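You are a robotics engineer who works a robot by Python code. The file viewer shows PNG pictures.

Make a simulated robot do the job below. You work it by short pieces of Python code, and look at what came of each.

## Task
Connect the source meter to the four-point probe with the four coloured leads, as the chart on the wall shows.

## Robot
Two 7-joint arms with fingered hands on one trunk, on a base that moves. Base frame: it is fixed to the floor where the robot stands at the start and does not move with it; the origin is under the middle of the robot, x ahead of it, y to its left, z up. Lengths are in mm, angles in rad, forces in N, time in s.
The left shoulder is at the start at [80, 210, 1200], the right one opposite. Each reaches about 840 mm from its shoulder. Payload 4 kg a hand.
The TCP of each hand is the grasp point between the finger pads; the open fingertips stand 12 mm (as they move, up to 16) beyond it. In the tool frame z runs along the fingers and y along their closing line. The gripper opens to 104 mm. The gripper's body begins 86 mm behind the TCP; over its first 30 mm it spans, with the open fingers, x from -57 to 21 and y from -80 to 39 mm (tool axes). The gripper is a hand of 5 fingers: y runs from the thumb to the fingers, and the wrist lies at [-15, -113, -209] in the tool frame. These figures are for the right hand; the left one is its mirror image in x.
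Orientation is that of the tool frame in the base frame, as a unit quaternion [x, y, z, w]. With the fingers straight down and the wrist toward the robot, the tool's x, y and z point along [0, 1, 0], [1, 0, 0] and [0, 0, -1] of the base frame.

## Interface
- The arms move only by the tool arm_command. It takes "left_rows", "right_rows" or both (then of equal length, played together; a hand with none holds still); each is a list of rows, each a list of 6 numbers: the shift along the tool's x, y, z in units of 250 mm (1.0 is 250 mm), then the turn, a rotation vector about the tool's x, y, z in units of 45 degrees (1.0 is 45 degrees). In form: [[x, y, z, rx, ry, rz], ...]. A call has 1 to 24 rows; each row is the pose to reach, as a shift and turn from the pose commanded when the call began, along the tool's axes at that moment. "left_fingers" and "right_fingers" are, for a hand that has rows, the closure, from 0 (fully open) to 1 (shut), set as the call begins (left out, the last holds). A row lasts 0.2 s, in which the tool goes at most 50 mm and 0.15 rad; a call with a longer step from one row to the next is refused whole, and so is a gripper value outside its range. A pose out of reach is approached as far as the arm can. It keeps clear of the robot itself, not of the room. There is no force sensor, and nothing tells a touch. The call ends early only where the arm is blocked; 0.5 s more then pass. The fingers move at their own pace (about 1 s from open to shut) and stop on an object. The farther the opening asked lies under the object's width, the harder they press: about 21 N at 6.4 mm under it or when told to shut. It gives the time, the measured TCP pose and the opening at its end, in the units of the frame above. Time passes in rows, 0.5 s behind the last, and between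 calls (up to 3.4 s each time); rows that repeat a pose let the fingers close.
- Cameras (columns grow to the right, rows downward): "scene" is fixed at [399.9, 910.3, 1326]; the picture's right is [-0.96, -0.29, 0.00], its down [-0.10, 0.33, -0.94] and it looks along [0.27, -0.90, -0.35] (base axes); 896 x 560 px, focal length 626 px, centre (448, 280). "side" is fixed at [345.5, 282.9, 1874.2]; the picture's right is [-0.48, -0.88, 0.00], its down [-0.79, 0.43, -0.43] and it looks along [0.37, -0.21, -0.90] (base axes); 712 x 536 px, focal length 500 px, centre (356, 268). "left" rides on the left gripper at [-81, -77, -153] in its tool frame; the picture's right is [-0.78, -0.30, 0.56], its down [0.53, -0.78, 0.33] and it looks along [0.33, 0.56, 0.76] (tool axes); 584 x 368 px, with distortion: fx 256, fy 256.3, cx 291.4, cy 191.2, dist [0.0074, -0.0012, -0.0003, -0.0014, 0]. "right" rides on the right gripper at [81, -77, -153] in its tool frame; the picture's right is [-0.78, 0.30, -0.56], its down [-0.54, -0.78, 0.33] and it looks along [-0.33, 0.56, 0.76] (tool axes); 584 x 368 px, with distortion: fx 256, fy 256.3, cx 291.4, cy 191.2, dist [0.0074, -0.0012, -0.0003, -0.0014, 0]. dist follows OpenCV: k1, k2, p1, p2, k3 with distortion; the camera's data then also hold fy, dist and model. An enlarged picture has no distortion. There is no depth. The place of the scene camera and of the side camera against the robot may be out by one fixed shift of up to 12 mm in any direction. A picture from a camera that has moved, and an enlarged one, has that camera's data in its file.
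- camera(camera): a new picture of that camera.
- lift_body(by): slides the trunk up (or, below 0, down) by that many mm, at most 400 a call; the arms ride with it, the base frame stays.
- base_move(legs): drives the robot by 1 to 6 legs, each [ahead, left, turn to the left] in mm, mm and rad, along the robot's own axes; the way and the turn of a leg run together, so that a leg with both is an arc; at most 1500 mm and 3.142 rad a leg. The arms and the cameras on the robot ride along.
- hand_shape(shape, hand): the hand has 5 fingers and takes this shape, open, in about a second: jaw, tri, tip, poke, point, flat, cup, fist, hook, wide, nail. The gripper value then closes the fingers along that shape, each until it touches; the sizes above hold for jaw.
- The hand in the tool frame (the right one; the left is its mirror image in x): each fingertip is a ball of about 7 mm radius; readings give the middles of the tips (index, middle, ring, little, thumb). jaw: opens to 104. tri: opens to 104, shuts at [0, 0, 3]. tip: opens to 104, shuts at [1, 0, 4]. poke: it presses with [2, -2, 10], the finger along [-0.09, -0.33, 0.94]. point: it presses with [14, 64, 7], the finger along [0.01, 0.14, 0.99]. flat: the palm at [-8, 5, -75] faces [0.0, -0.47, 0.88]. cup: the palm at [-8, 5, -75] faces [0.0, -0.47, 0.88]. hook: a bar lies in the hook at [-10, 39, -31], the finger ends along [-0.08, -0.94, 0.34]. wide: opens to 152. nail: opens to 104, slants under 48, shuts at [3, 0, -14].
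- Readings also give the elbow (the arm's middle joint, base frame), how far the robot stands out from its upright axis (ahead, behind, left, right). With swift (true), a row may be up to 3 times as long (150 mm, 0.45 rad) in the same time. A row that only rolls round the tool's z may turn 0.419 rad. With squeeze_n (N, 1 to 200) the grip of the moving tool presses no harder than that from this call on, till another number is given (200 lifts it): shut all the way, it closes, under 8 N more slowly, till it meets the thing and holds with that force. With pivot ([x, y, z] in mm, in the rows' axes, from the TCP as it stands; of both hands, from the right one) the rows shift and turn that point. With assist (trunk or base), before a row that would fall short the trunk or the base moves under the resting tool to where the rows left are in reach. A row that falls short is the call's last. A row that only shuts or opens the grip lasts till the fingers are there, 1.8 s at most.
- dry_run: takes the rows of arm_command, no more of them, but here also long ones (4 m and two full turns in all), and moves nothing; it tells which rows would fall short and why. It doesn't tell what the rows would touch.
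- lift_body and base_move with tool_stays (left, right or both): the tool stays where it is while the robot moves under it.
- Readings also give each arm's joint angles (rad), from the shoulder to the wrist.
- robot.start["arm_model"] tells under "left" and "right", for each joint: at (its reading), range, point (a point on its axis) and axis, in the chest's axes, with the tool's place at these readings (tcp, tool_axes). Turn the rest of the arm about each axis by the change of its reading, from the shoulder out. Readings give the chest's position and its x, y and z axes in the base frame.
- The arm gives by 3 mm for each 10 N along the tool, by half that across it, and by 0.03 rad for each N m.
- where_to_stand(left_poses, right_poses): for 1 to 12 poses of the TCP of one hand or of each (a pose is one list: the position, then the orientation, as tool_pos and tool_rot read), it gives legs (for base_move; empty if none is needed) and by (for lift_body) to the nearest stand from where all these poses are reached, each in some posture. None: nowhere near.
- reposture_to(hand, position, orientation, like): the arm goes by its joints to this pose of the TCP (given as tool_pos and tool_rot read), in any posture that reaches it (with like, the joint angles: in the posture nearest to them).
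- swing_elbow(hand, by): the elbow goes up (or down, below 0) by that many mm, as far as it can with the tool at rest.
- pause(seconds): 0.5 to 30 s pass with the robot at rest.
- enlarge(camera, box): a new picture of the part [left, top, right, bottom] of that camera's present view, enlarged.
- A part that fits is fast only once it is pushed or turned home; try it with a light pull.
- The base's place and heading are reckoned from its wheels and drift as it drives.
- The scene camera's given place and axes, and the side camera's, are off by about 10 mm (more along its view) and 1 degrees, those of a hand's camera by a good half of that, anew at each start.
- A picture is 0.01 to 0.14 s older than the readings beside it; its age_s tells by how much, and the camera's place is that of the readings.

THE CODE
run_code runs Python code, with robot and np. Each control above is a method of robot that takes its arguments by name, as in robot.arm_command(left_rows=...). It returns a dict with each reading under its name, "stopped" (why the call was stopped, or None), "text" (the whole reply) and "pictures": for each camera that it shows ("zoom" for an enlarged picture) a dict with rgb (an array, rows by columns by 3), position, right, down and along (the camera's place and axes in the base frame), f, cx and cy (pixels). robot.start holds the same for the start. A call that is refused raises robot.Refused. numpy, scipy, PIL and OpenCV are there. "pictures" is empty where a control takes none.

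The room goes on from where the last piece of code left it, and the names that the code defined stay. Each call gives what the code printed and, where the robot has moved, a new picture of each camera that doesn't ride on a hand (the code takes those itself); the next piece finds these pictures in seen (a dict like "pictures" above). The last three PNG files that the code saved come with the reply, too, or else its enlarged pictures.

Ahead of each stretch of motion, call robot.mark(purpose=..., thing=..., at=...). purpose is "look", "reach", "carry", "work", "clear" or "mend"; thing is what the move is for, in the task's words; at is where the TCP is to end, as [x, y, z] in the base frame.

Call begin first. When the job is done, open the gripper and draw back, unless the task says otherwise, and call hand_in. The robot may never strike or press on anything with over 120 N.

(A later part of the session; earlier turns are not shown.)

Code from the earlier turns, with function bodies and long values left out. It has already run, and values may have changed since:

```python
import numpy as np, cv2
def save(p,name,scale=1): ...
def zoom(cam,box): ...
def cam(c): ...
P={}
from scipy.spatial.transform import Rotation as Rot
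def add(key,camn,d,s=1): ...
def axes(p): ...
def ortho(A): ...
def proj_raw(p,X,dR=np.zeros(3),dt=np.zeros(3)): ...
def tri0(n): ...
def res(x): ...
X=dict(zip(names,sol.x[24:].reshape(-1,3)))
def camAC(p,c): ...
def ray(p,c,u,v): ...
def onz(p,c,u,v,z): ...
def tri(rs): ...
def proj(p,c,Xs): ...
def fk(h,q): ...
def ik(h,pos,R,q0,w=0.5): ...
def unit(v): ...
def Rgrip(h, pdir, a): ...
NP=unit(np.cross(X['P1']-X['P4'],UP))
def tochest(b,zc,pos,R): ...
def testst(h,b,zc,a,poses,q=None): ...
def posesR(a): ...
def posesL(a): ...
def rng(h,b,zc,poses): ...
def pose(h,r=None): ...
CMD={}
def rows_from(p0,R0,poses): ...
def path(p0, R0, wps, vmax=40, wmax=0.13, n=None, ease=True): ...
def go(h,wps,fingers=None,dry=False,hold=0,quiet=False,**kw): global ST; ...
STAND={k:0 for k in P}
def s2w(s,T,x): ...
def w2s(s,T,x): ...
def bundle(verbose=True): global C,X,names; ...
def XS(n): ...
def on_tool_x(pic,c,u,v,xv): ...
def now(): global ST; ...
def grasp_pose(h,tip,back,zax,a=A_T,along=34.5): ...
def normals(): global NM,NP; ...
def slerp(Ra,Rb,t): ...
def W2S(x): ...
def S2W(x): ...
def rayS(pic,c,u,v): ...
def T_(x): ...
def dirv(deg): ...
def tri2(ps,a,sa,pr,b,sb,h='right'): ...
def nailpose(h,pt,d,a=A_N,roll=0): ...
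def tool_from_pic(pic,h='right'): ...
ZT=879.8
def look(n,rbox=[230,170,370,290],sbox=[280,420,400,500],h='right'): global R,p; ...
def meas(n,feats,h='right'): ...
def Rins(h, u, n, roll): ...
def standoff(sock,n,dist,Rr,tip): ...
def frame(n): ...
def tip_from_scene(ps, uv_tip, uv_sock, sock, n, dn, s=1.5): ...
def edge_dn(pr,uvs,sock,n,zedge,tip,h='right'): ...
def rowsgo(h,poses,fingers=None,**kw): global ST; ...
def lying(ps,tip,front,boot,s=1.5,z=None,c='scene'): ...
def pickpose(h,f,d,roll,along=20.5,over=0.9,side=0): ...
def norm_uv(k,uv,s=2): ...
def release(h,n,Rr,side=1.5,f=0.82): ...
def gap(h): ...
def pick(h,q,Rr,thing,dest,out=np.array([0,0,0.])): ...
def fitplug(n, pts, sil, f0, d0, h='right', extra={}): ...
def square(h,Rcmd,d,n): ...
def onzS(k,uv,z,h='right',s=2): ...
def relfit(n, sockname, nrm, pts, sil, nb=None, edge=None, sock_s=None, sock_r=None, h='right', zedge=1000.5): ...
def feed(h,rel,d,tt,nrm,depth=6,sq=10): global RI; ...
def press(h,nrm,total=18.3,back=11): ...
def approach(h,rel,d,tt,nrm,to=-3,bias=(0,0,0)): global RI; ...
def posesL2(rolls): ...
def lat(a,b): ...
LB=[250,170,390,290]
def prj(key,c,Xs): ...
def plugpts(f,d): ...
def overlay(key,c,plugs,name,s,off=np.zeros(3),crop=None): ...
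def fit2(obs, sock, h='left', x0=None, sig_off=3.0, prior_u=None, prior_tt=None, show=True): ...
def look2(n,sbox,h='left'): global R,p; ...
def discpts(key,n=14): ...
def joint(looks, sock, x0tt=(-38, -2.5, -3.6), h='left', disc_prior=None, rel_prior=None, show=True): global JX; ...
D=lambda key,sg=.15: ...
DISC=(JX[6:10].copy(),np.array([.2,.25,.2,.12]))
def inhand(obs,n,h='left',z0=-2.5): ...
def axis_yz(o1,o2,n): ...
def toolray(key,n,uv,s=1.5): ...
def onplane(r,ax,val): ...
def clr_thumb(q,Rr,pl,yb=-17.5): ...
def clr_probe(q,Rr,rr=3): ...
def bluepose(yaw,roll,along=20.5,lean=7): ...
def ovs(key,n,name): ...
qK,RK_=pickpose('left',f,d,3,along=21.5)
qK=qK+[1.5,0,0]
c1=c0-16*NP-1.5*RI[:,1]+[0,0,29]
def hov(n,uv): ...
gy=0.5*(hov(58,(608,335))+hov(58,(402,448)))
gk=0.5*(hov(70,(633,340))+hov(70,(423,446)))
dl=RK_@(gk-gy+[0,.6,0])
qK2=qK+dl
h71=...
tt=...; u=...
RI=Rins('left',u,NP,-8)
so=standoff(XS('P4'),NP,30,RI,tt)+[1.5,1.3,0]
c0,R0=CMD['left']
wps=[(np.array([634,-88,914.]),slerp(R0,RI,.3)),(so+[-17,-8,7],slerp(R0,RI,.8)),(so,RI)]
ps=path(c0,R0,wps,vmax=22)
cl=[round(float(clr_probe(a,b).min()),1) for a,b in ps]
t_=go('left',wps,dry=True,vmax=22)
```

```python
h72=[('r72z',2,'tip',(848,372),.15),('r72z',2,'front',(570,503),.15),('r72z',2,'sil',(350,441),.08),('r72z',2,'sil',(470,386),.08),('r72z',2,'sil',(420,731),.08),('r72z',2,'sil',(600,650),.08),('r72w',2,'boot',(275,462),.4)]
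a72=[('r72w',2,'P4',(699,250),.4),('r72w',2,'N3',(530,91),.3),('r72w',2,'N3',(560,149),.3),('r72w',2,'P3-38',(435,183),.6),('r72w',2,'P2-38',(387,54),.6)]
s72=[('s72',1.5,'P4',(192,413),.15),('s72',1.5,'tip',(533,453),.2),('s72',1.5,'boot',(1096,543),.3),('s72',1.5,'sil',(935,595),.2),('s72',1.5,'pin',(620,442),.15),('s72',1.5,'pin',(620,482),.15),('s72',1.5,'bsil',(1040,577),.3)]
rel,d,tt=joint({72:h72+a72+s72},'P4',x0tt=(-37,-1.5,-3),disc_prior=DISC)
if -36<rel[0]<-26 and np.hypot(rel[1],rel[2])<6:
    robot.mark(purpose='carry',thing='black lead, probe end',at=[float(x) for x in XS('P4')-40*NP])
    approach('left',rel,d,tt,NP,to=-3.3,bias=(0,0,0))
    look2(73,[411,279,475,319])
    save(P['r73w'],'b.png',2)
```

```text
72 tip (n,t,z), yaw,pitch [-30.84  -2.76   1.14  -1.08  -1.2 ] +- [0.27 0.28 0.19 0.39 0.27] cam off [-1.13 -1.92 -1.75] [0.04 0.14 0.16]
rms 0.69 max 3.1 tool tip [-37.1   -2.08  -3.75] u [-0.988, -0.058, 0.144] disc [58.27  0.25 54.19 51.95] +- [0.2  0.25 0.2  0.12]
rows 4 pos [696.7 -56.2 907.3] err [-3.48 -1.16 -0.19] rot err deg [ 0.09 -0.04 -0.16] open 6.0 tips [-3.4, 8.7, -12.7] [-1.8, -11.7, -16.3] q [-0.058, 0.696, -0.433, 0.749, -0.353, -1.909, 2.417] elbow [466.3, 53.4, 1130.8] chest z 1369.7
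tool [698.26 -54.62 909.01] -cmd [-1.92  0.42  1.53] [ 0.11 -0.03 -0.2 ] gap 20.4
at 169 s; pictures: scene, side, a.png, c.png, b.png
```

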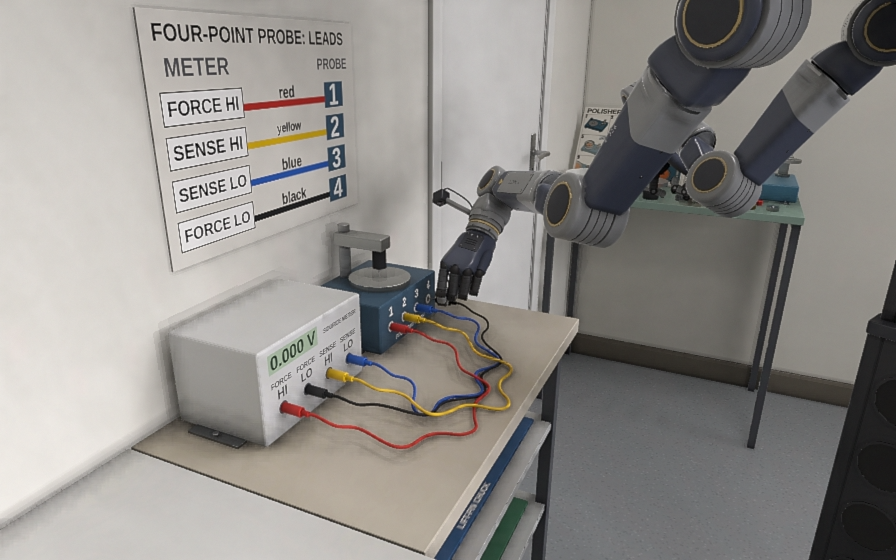

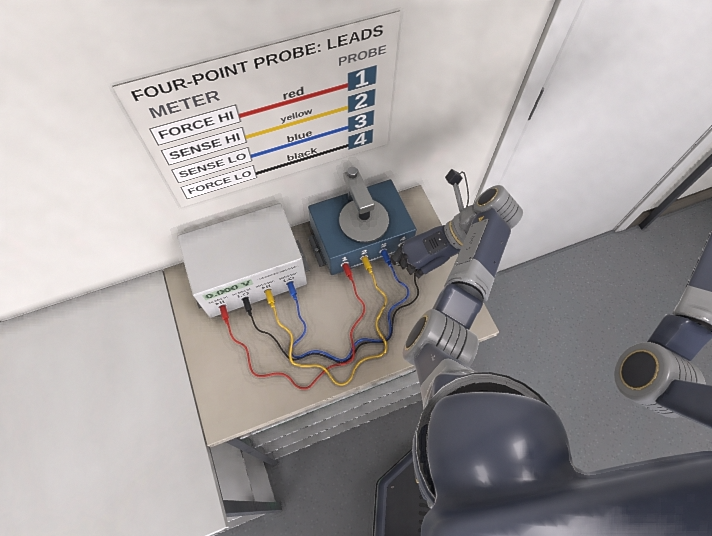

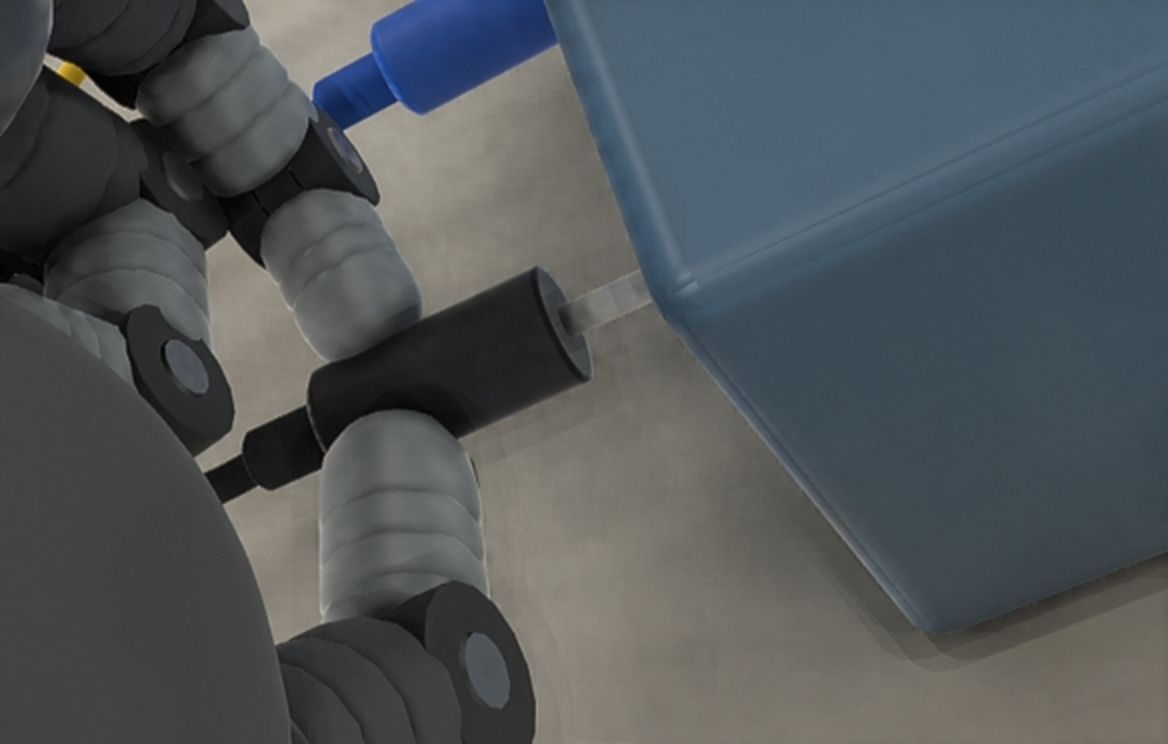

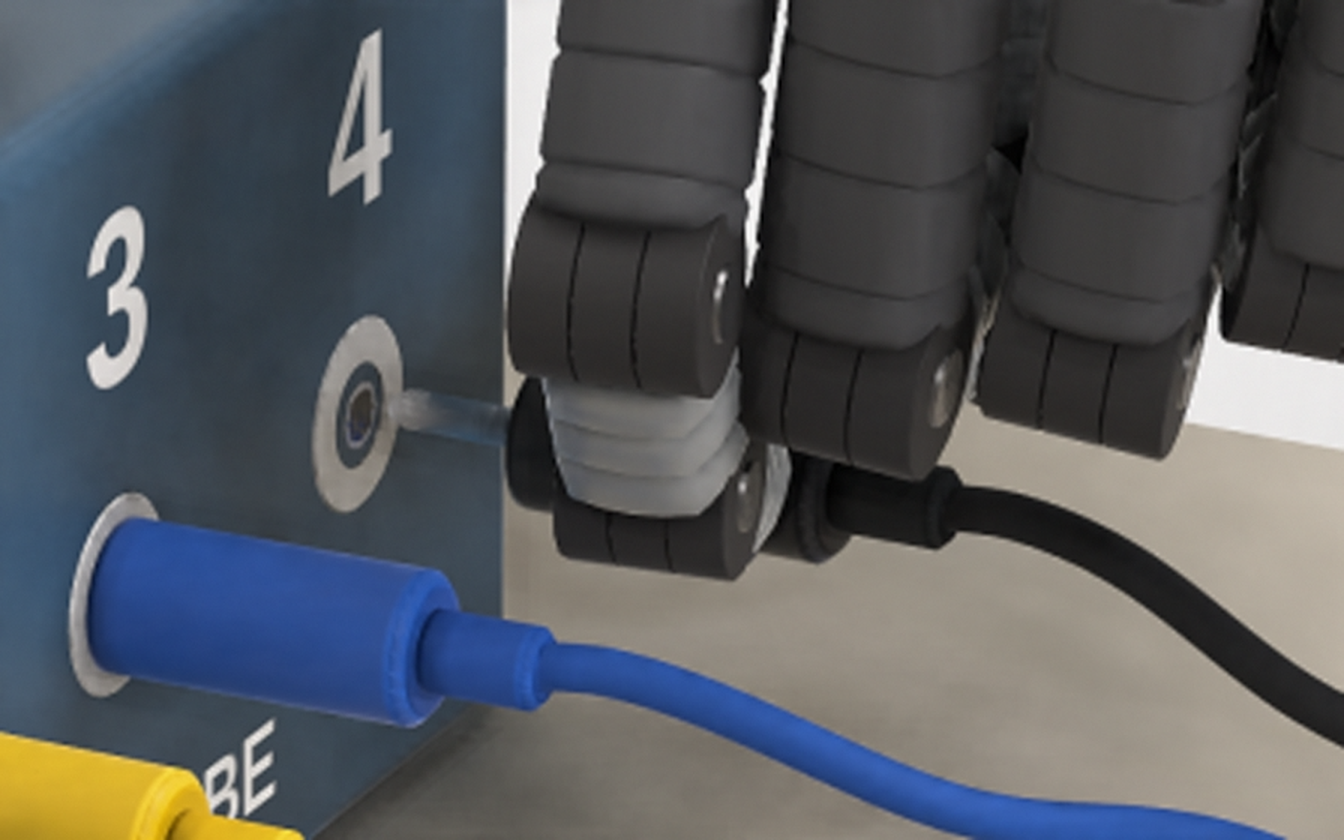

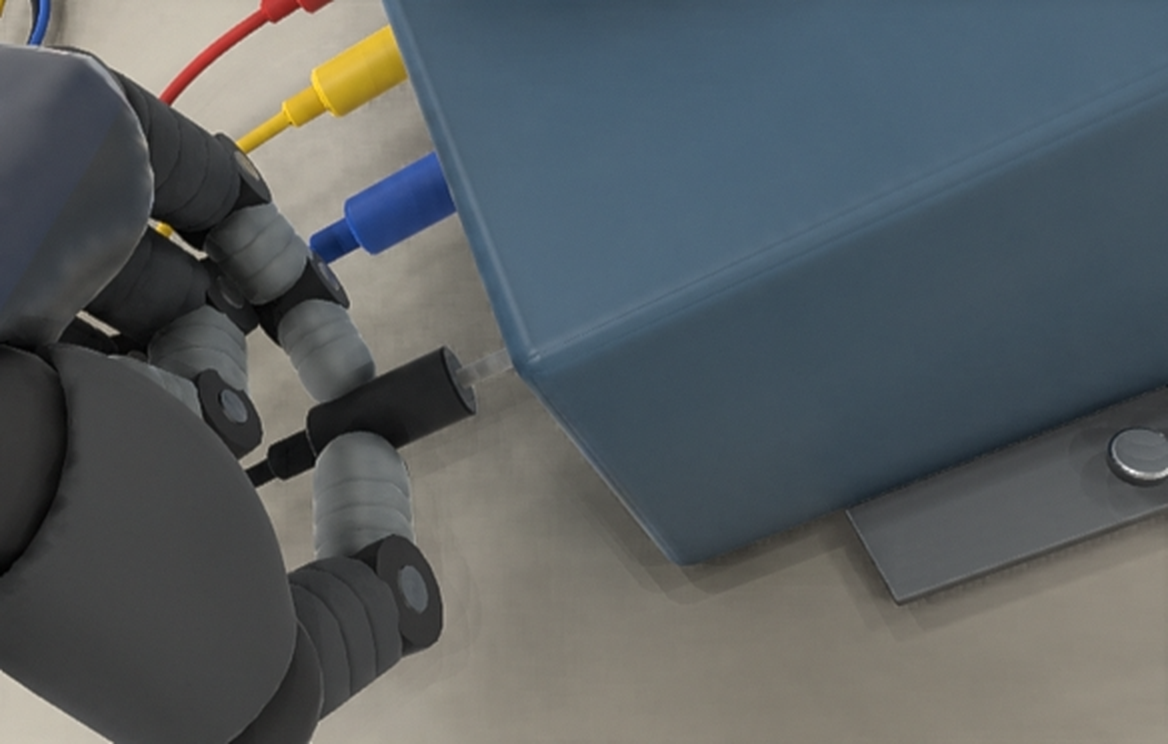

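```python
a72b=[('r72w',2,'P4',(699,250),.3),('r72',2,'P4',(0,0),1)][:1]+[('r72w',2,'N3',(530,91),.7),('r72w',2,'N3',(560,149),.7),('r72w',2,'P2-38',(387,54),.8),('r72w',2,'P3',(601,90),.5)]
joint({72:h72+a72b+s72},'P4',x0tt=(-37,-1.5,-3),disc_prior=DISC)
off=JX[16:19];dR=Rot.from_rotvec(JX[19:22]).as_matrix()
for nm,uv in (('P7',(1087,511)),('P8',(1019,422))):
    a,v=rayS(P['r72w'],'left',uv[0]/2,uv[1]/2);a=a+off;v=dR@v;X[nm]=S2W(a+v*(ZT+2.5-a[2])/v[2]);print(nm,XS(nm))
sc73=[('s73',1.5,'P4',(360,413),.15),('s73',1.5,'tip',(387,405),.3),('s73',1.5,'pin',(460,397),.2),('s73',1.5,'pin',(460,439),.2),('s73',1.5,'boot',(942,506),.3),('s73',1.5,'sil',(790,558),.2),('s73',1.5,'bsil',(890,541),.3)]
n73=[('r73',2,'N3',(395,11),.6),('r73',2,'N3',(490,80),.6),('r73w',2,'N2',(355,47),.4),('r73w',2,'N2',(375,97),.4),('r73w',2,'P2-38',(291,114),.8)]
pl72=[('r72w',2,'P7',(1087,511),.3),('r72w',2,'P8',(1019,422),.3)];pl73=[('r73w',2,'P7',(898,601),.3),('r73w',2,'P8',(847,511),.3)]
joint({72:h72+a72+s72,73:sc73+n73},'P4',x0tt=(-37,-1.5,-3),disc_prior=DISC)
rel,d,tt=joint({72:h72+a72b+s72+pl72,73:sc73+n73+pl73},'P4',x0tt=(-37,-1.5,-3),disc_prior=DISC)
save(P['r72'],'a.png',2);print(prj('r72','left',[XS('P4')-JX[16:19]])*2)
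```

```text
72 tip (n,t,z), yaw,pitch [-30.75  -2.86   1.09  -1.16  -1.23] +- [0.26 0.29 0.19 0.39 0.27] cam off [-1.32 -2.04 -1.9 ] [0.05 0.11 0.03]
rms 0.68 max 3.1 tool tip [-37.1   -2.13  -3.84] u [-0.988, -0.058, 0.145] disc [58.27  0.25 54.19 51.95] +- [0.2  0.25 0.2  0.12]
P7 [ 760.65 -115.45  882.3 ]
P8 [762.73 -99.88 882.3 ]
72 tip (n,t,z), yaw,pitch [-30.74  -2.77   1.15  -1.13  -1.16] +- [0.25 0.25 0.16 0.34 0.22] cam off [-1.2  -1.74 -1.76] [-0.01  0.09  0.16]
73 tip (n,t,z), yaw,pitch [-2.43 -0.37  1.02 -0.29  0.08] +- [0.38 0.35 0.19 0.35 0.23] cam off [ 0.24 -2.8  -0.39] [-0.02  0.06  0.14]
rms 0.67 max 3.0 tool tip [-37.19  -2.15  -3.85] u [-0.988, -0.06, 0.144] disc [58.27  0.25 54.19 51.95] +- [0.2  0.25 0.2  0.12]
72 tip (n,t,z), yaw,pitch [-30.71  -2.85   1.11  -1.25  -1.21] +- [0.22 0.23 0.15 0.32 0.22] cam off [-1.29 -2.13 -1.63] [0.04 0.14 0.03]
73 tip (n,t,z), yaw,pitch [-2.44 -0.7   0.9  -0.42  0.02] +- [0.24 0.23 0.17 0.33 0.22] cam off [ 0.07 -3.44 -0.35] [ 0.03  0.1  -0.01]
rms 0.64 max 3.0 tool tip [-37.12  -2.03  -3.59] u [-0.988, -0.059, 0.144] disc [58.27  0.25 54.19 51.95] +- [0.2  0.25 0.2  0.12]
[[957.31 112.46]]
at 169 s; pictures: a.png
```

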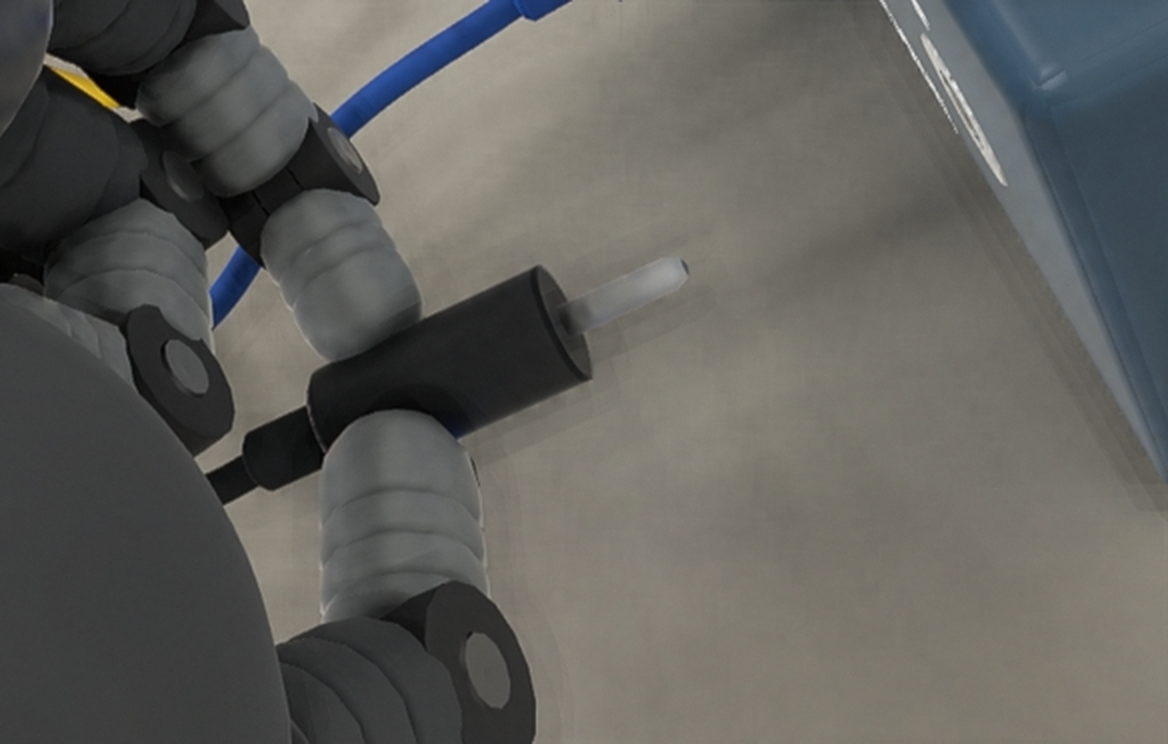

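```python
robot.mark(purpose='work',thing='black lead, probe end into socket 4',at=[float(x) for x in CMD['left'][0]+19*NP])
feed('left',np.array([-2.45,-0.55,0.75]),d,tt,NP)
look2(74,[411,279,475,319])
```

```text
pos [705.7, -56.0, 907.9] err [-2.88 -0.17  1.15] open 6.0 tips [-3.4, 8.7, -12.7] [0.0, -12.2, -15.9]
tool [705.75 -53.32 909.31] -cmd [-2.83  2.51  2.56] [ 0.33  0.05 -0.04] gap 20.9
at 171 s; pictures: scene, side, a.png, b.png, c.png
```

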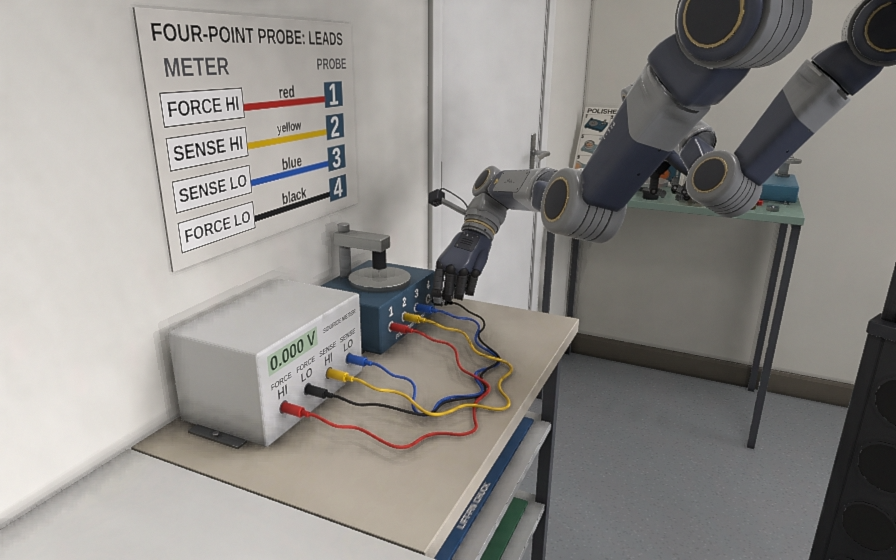

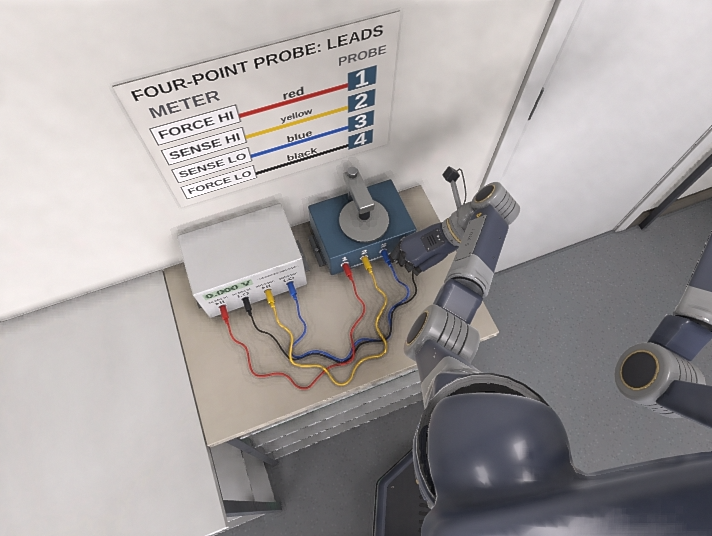

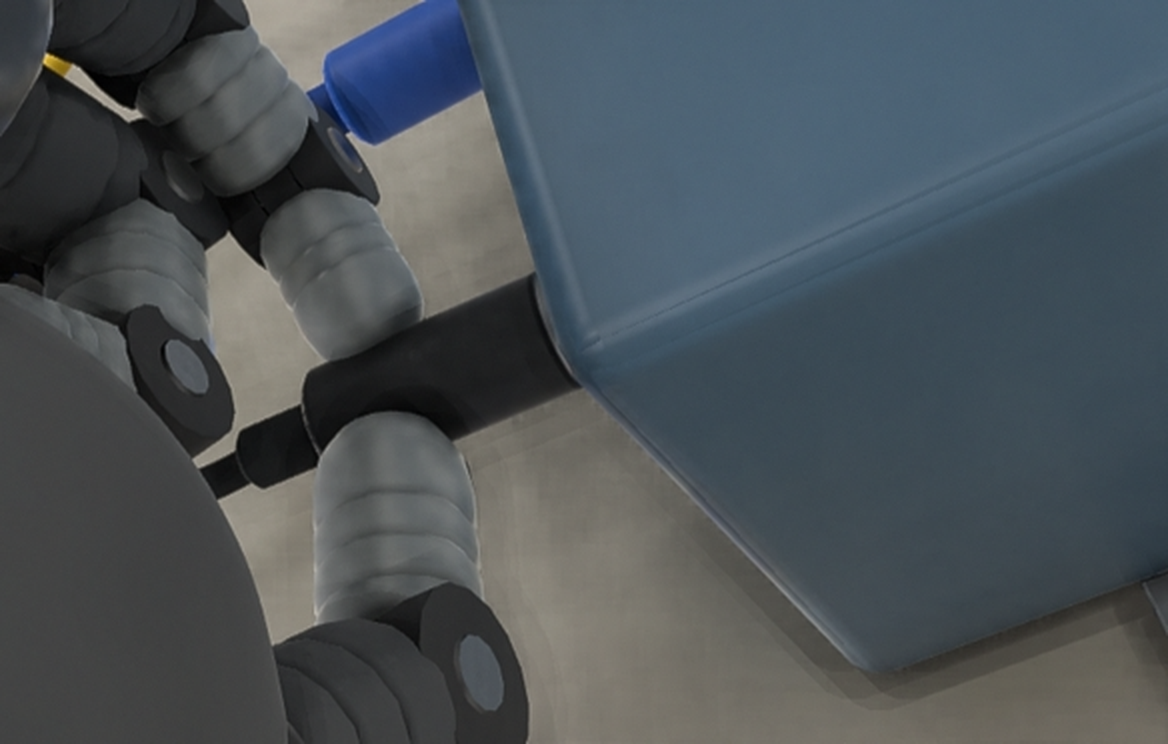

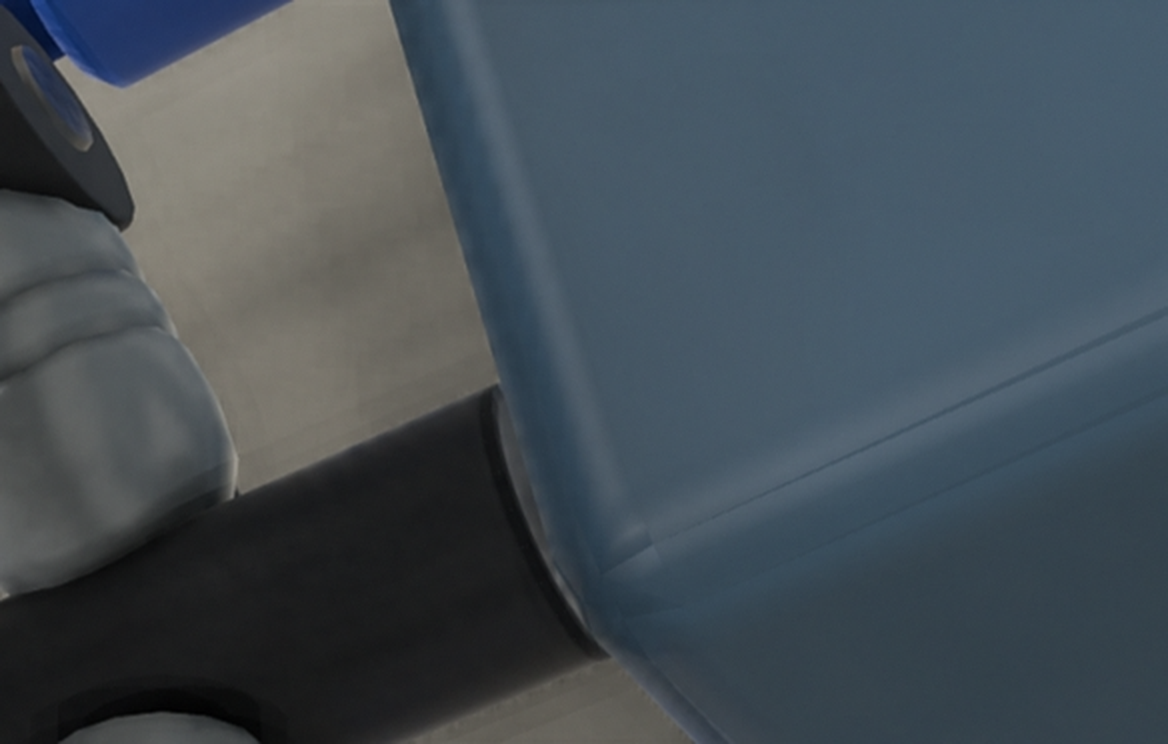

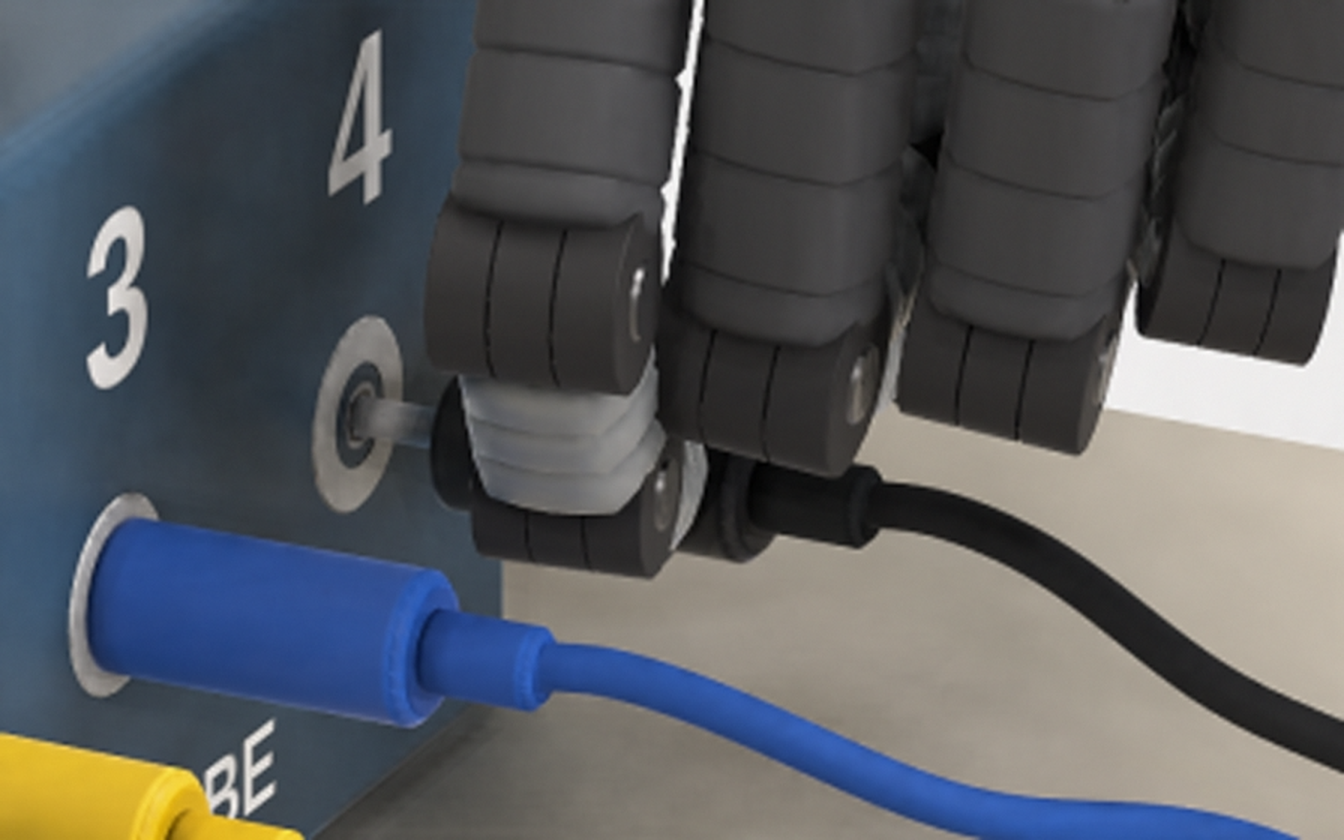

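```python
press('left',NP,total=18.0,back=10.8)
look2(75,[411,279,475,319])
print(prj('s75','scene',[XS('P4')-k*NP for k in (37.3,38.4,46.7)])*1.5,prj('s75','scene',[XS('P3')-k*NP for k in (37.3,38.4)])*1.5)
```

```text
pos [715.8, -57.3, 907.1] err [ 0.08 -0.56  0.35] open 4.9 tips [-5.2, 8.9, -12.5] [-2.2, -12.3, -15.0]
tool [716.22 -55.7  908.89] -cmd [0.5  1.04 2.14] [ 0.12 -0.11 -0.13] gap 21.200000000000003
[[759.98 488.52]
 [771.98 490.7 ]
 [862.81 507.16]] [[532.18 672.4 ]
 [544.51 674.73]]
at 173 s; pictures: scene, side, a.png, b.png, c.png
```

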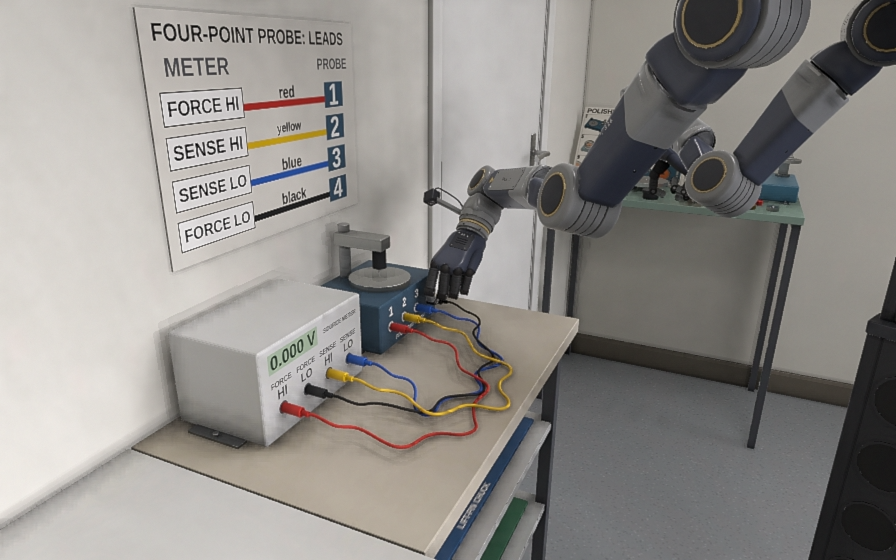

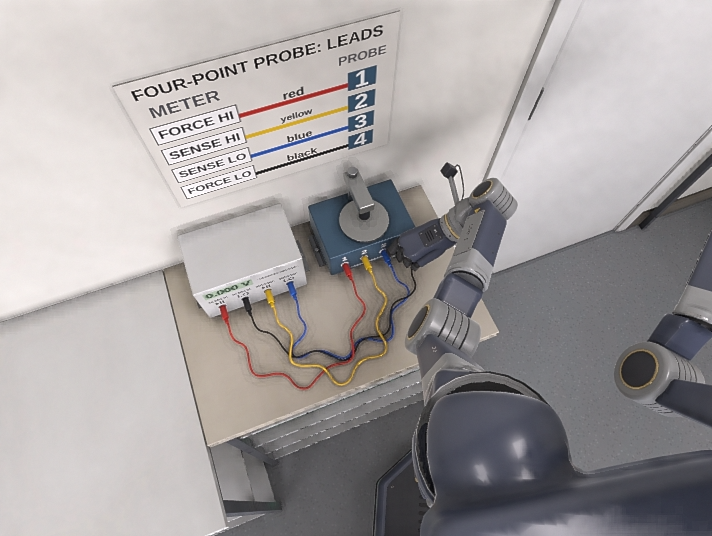

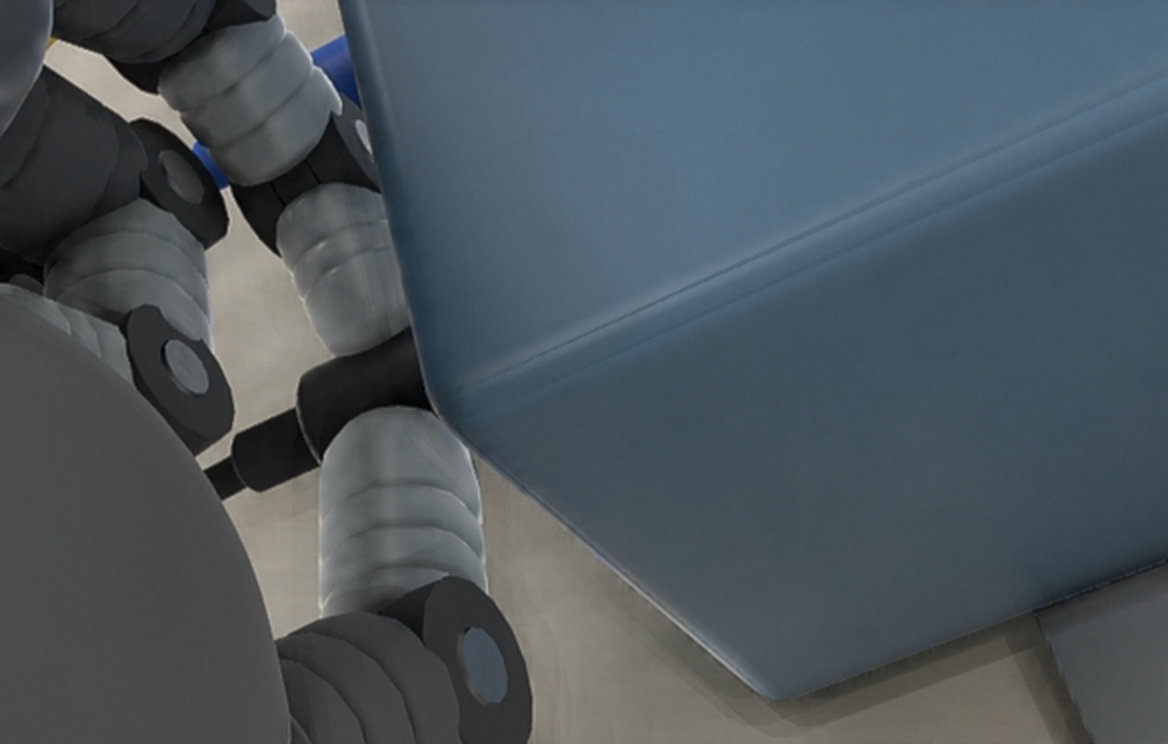

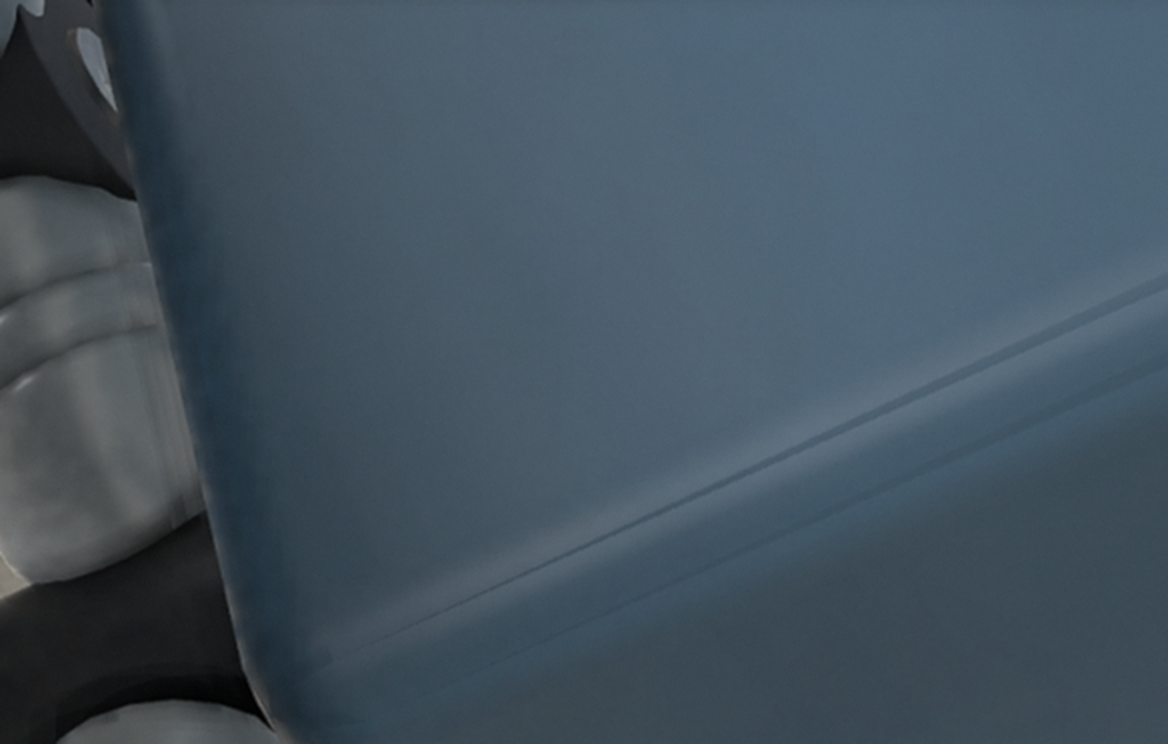

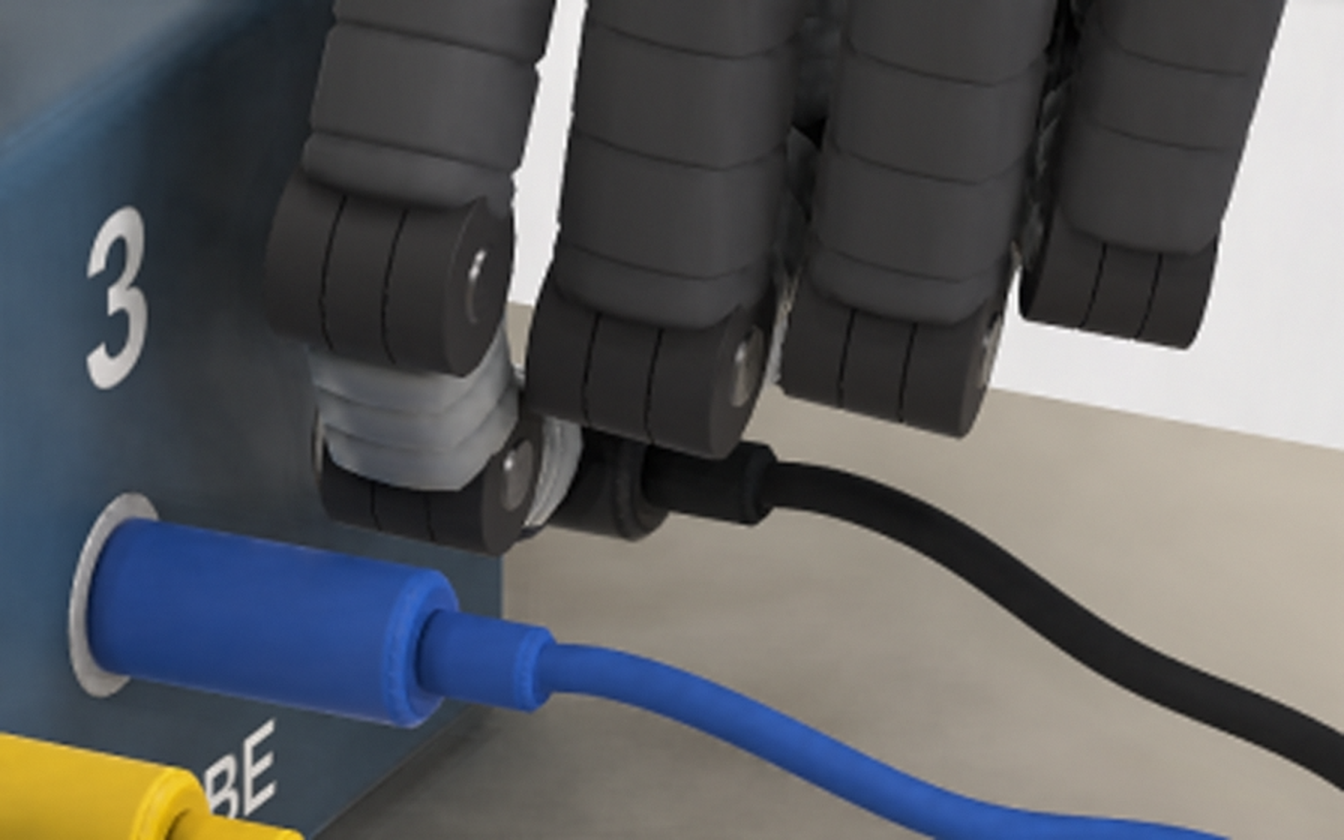

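```python
c0,R0=CMD['left'];end=np.array([600,-75,1030.])
robot.mark(purpose='clear',thing='black lead, probe end',at=[float(x) for x in end])
release('left',NP,RI,side=2.0)
Re=Rot.from_euler('z',-25,degrees=True).as_matrix()@R0
wps=[(np.array([668,-60,975.]),slerp(R0,Re,.3)),(end,Re)]
t_=go('left',wps,dry=True,vmax=35);print(t_[:100])
if t_.startswith('every'): go('left',wps,fingers=0.3,vmax=35)
P['s76p']=zoom('scene',[378,280,468,343]);save(P['s76p'],'a.png',1.5)
P['s76m']=zoom('scene',[255,320,400,425]);save(P['s76m'],'b.png',1.5)
P['d76']=zoom('side',[190,215,450,410]);save(P['d76'],'c.png',1.8)
```

```text
pos [696.7, -56.3, 935.4] err [-3.03  0.39 -0.08] open 18.9 tips [-2.5, 16.3, -14.3] [-1.8, -16.9, -14.5]
every row is in reach
left fingertips at the last pose, as now bent (base frame): [[606.0, -62.0, 10
rows 5 pos [ 598.8  -74.6 1030.4] err [-1.2  0.4  0.4] rot err deg [ 0.1  -0.18 -0.09] open 72.0 tips [-0.5, 43.2, 3.5] [-0.3, -44.3, 3.0] q [-0.845, 0.431, 0.449, 1.562, -1.072, -2.018, 1.684] elbow [324.7, 43.4, 1087.1] chest z 1368.5
at 176 s; pictures: scene, side, a.png, b.png, c.png
```

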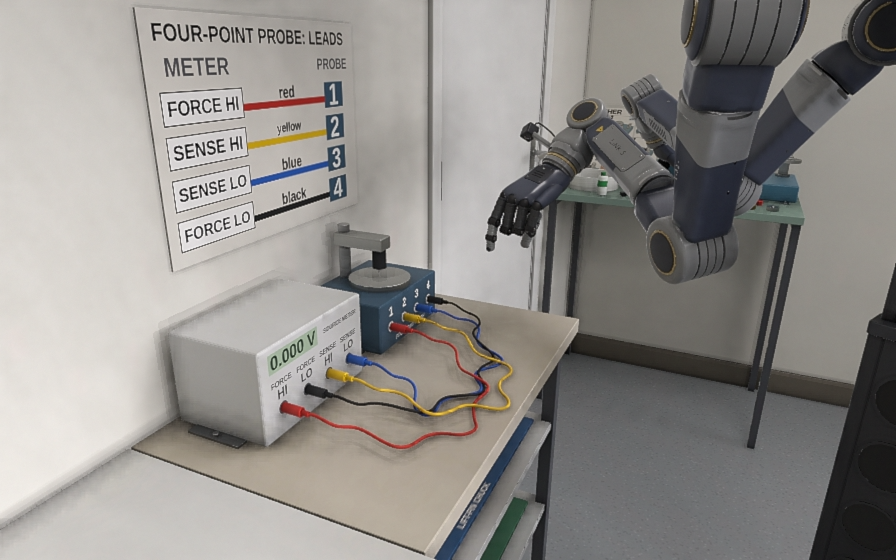

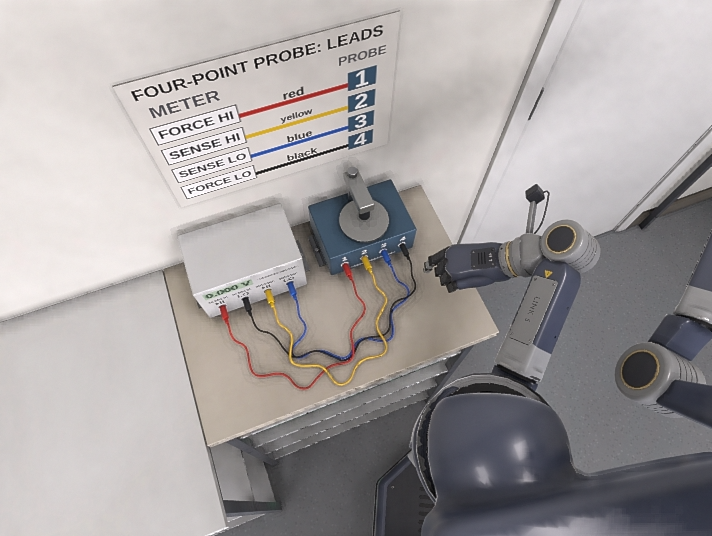

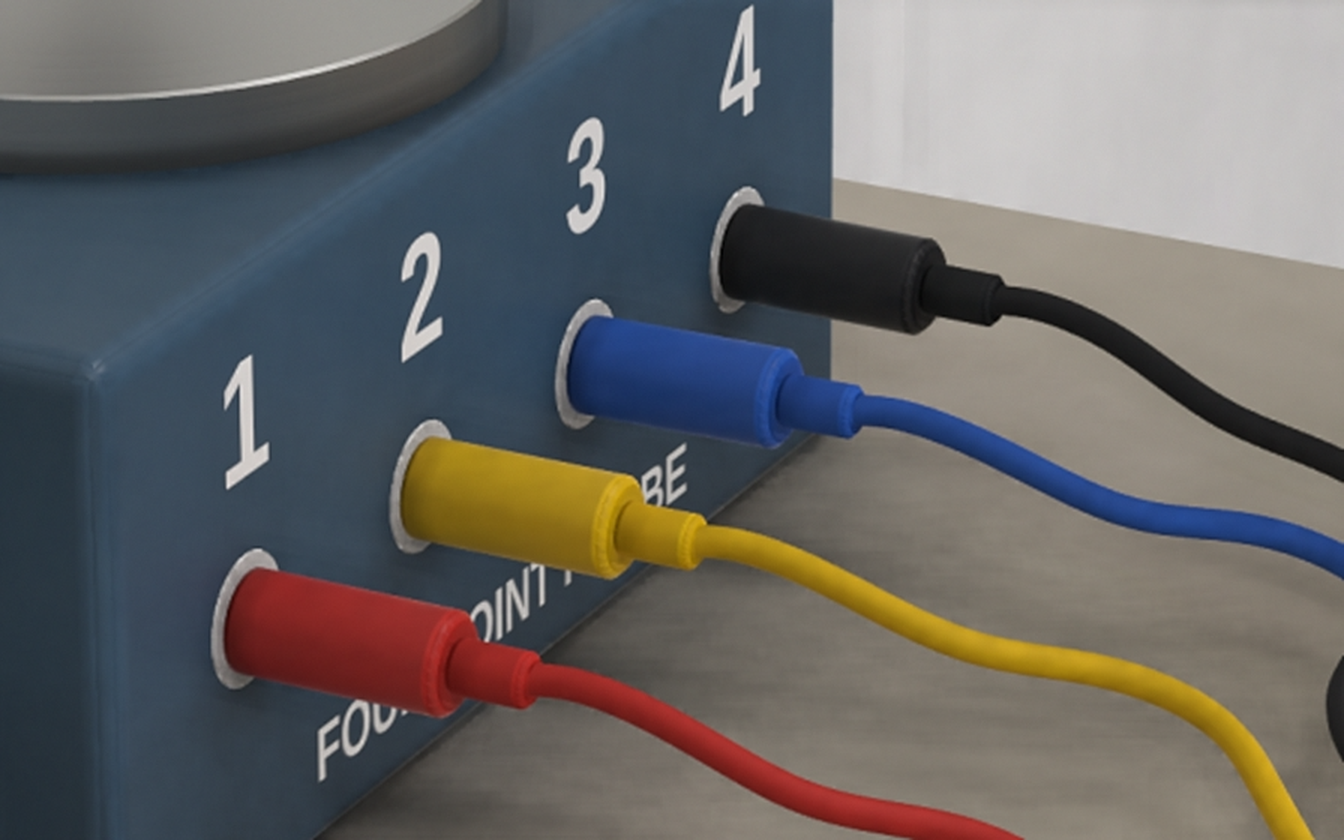

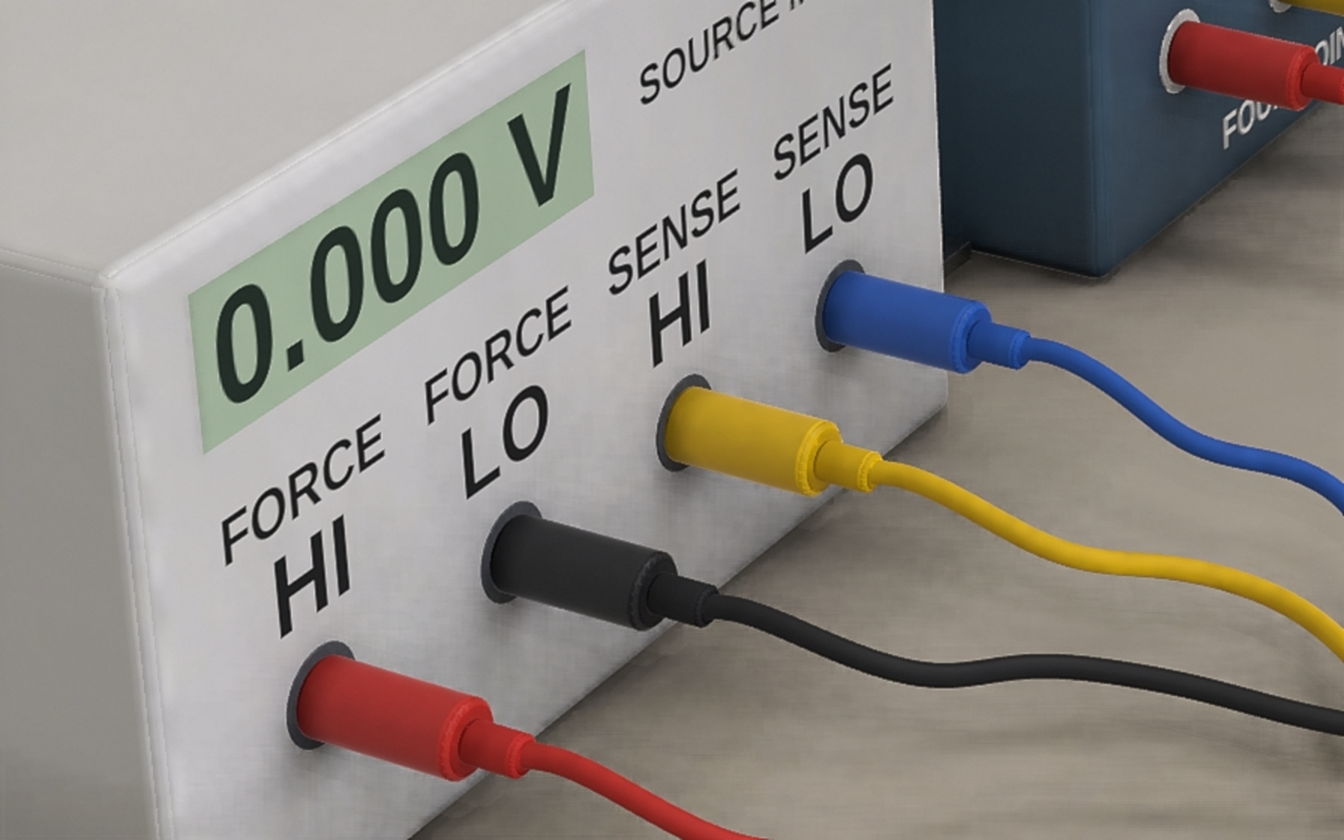

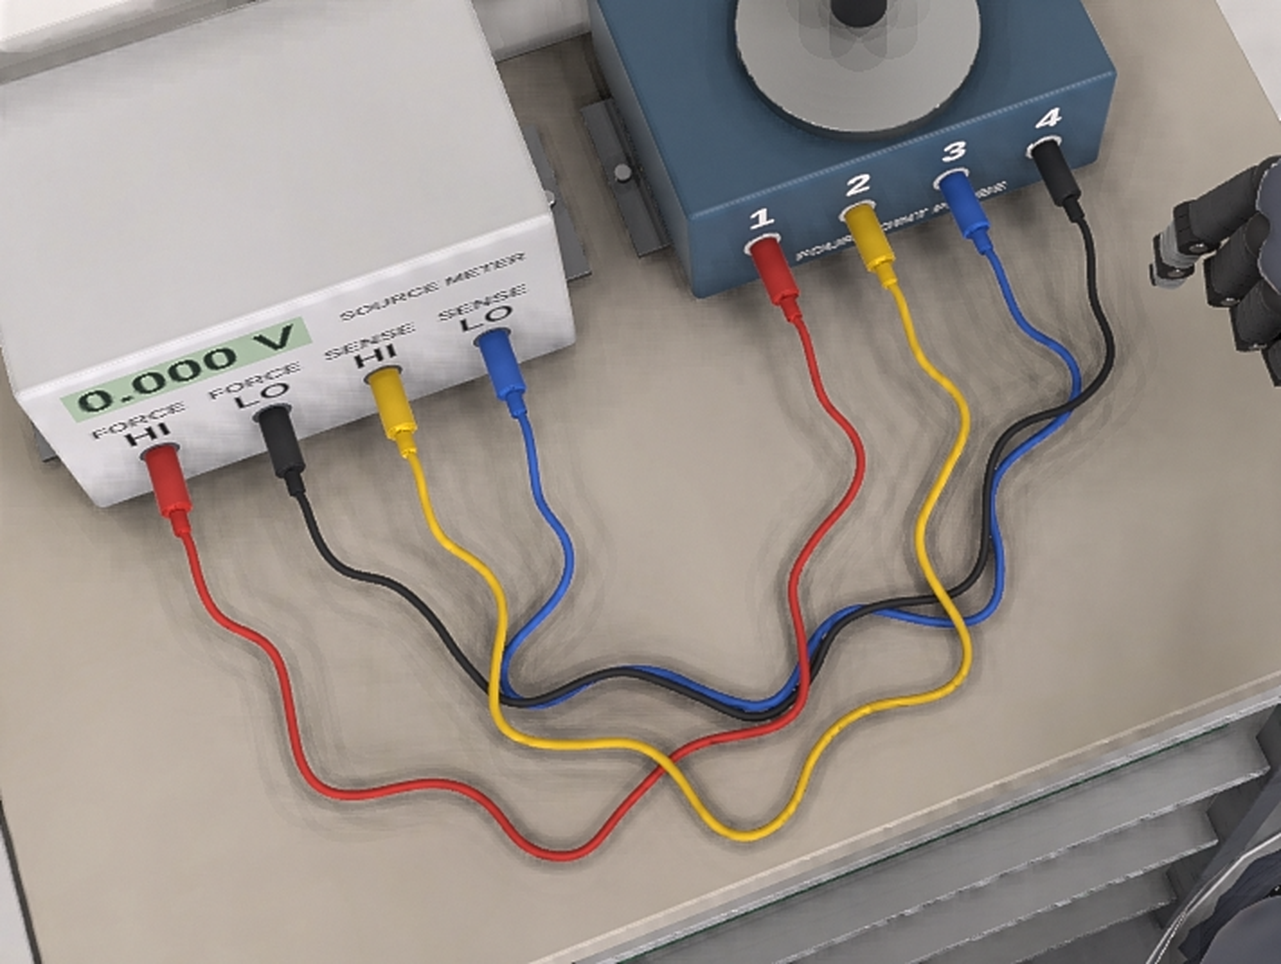

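Request:
hand_in()

```text
Handed in.
```

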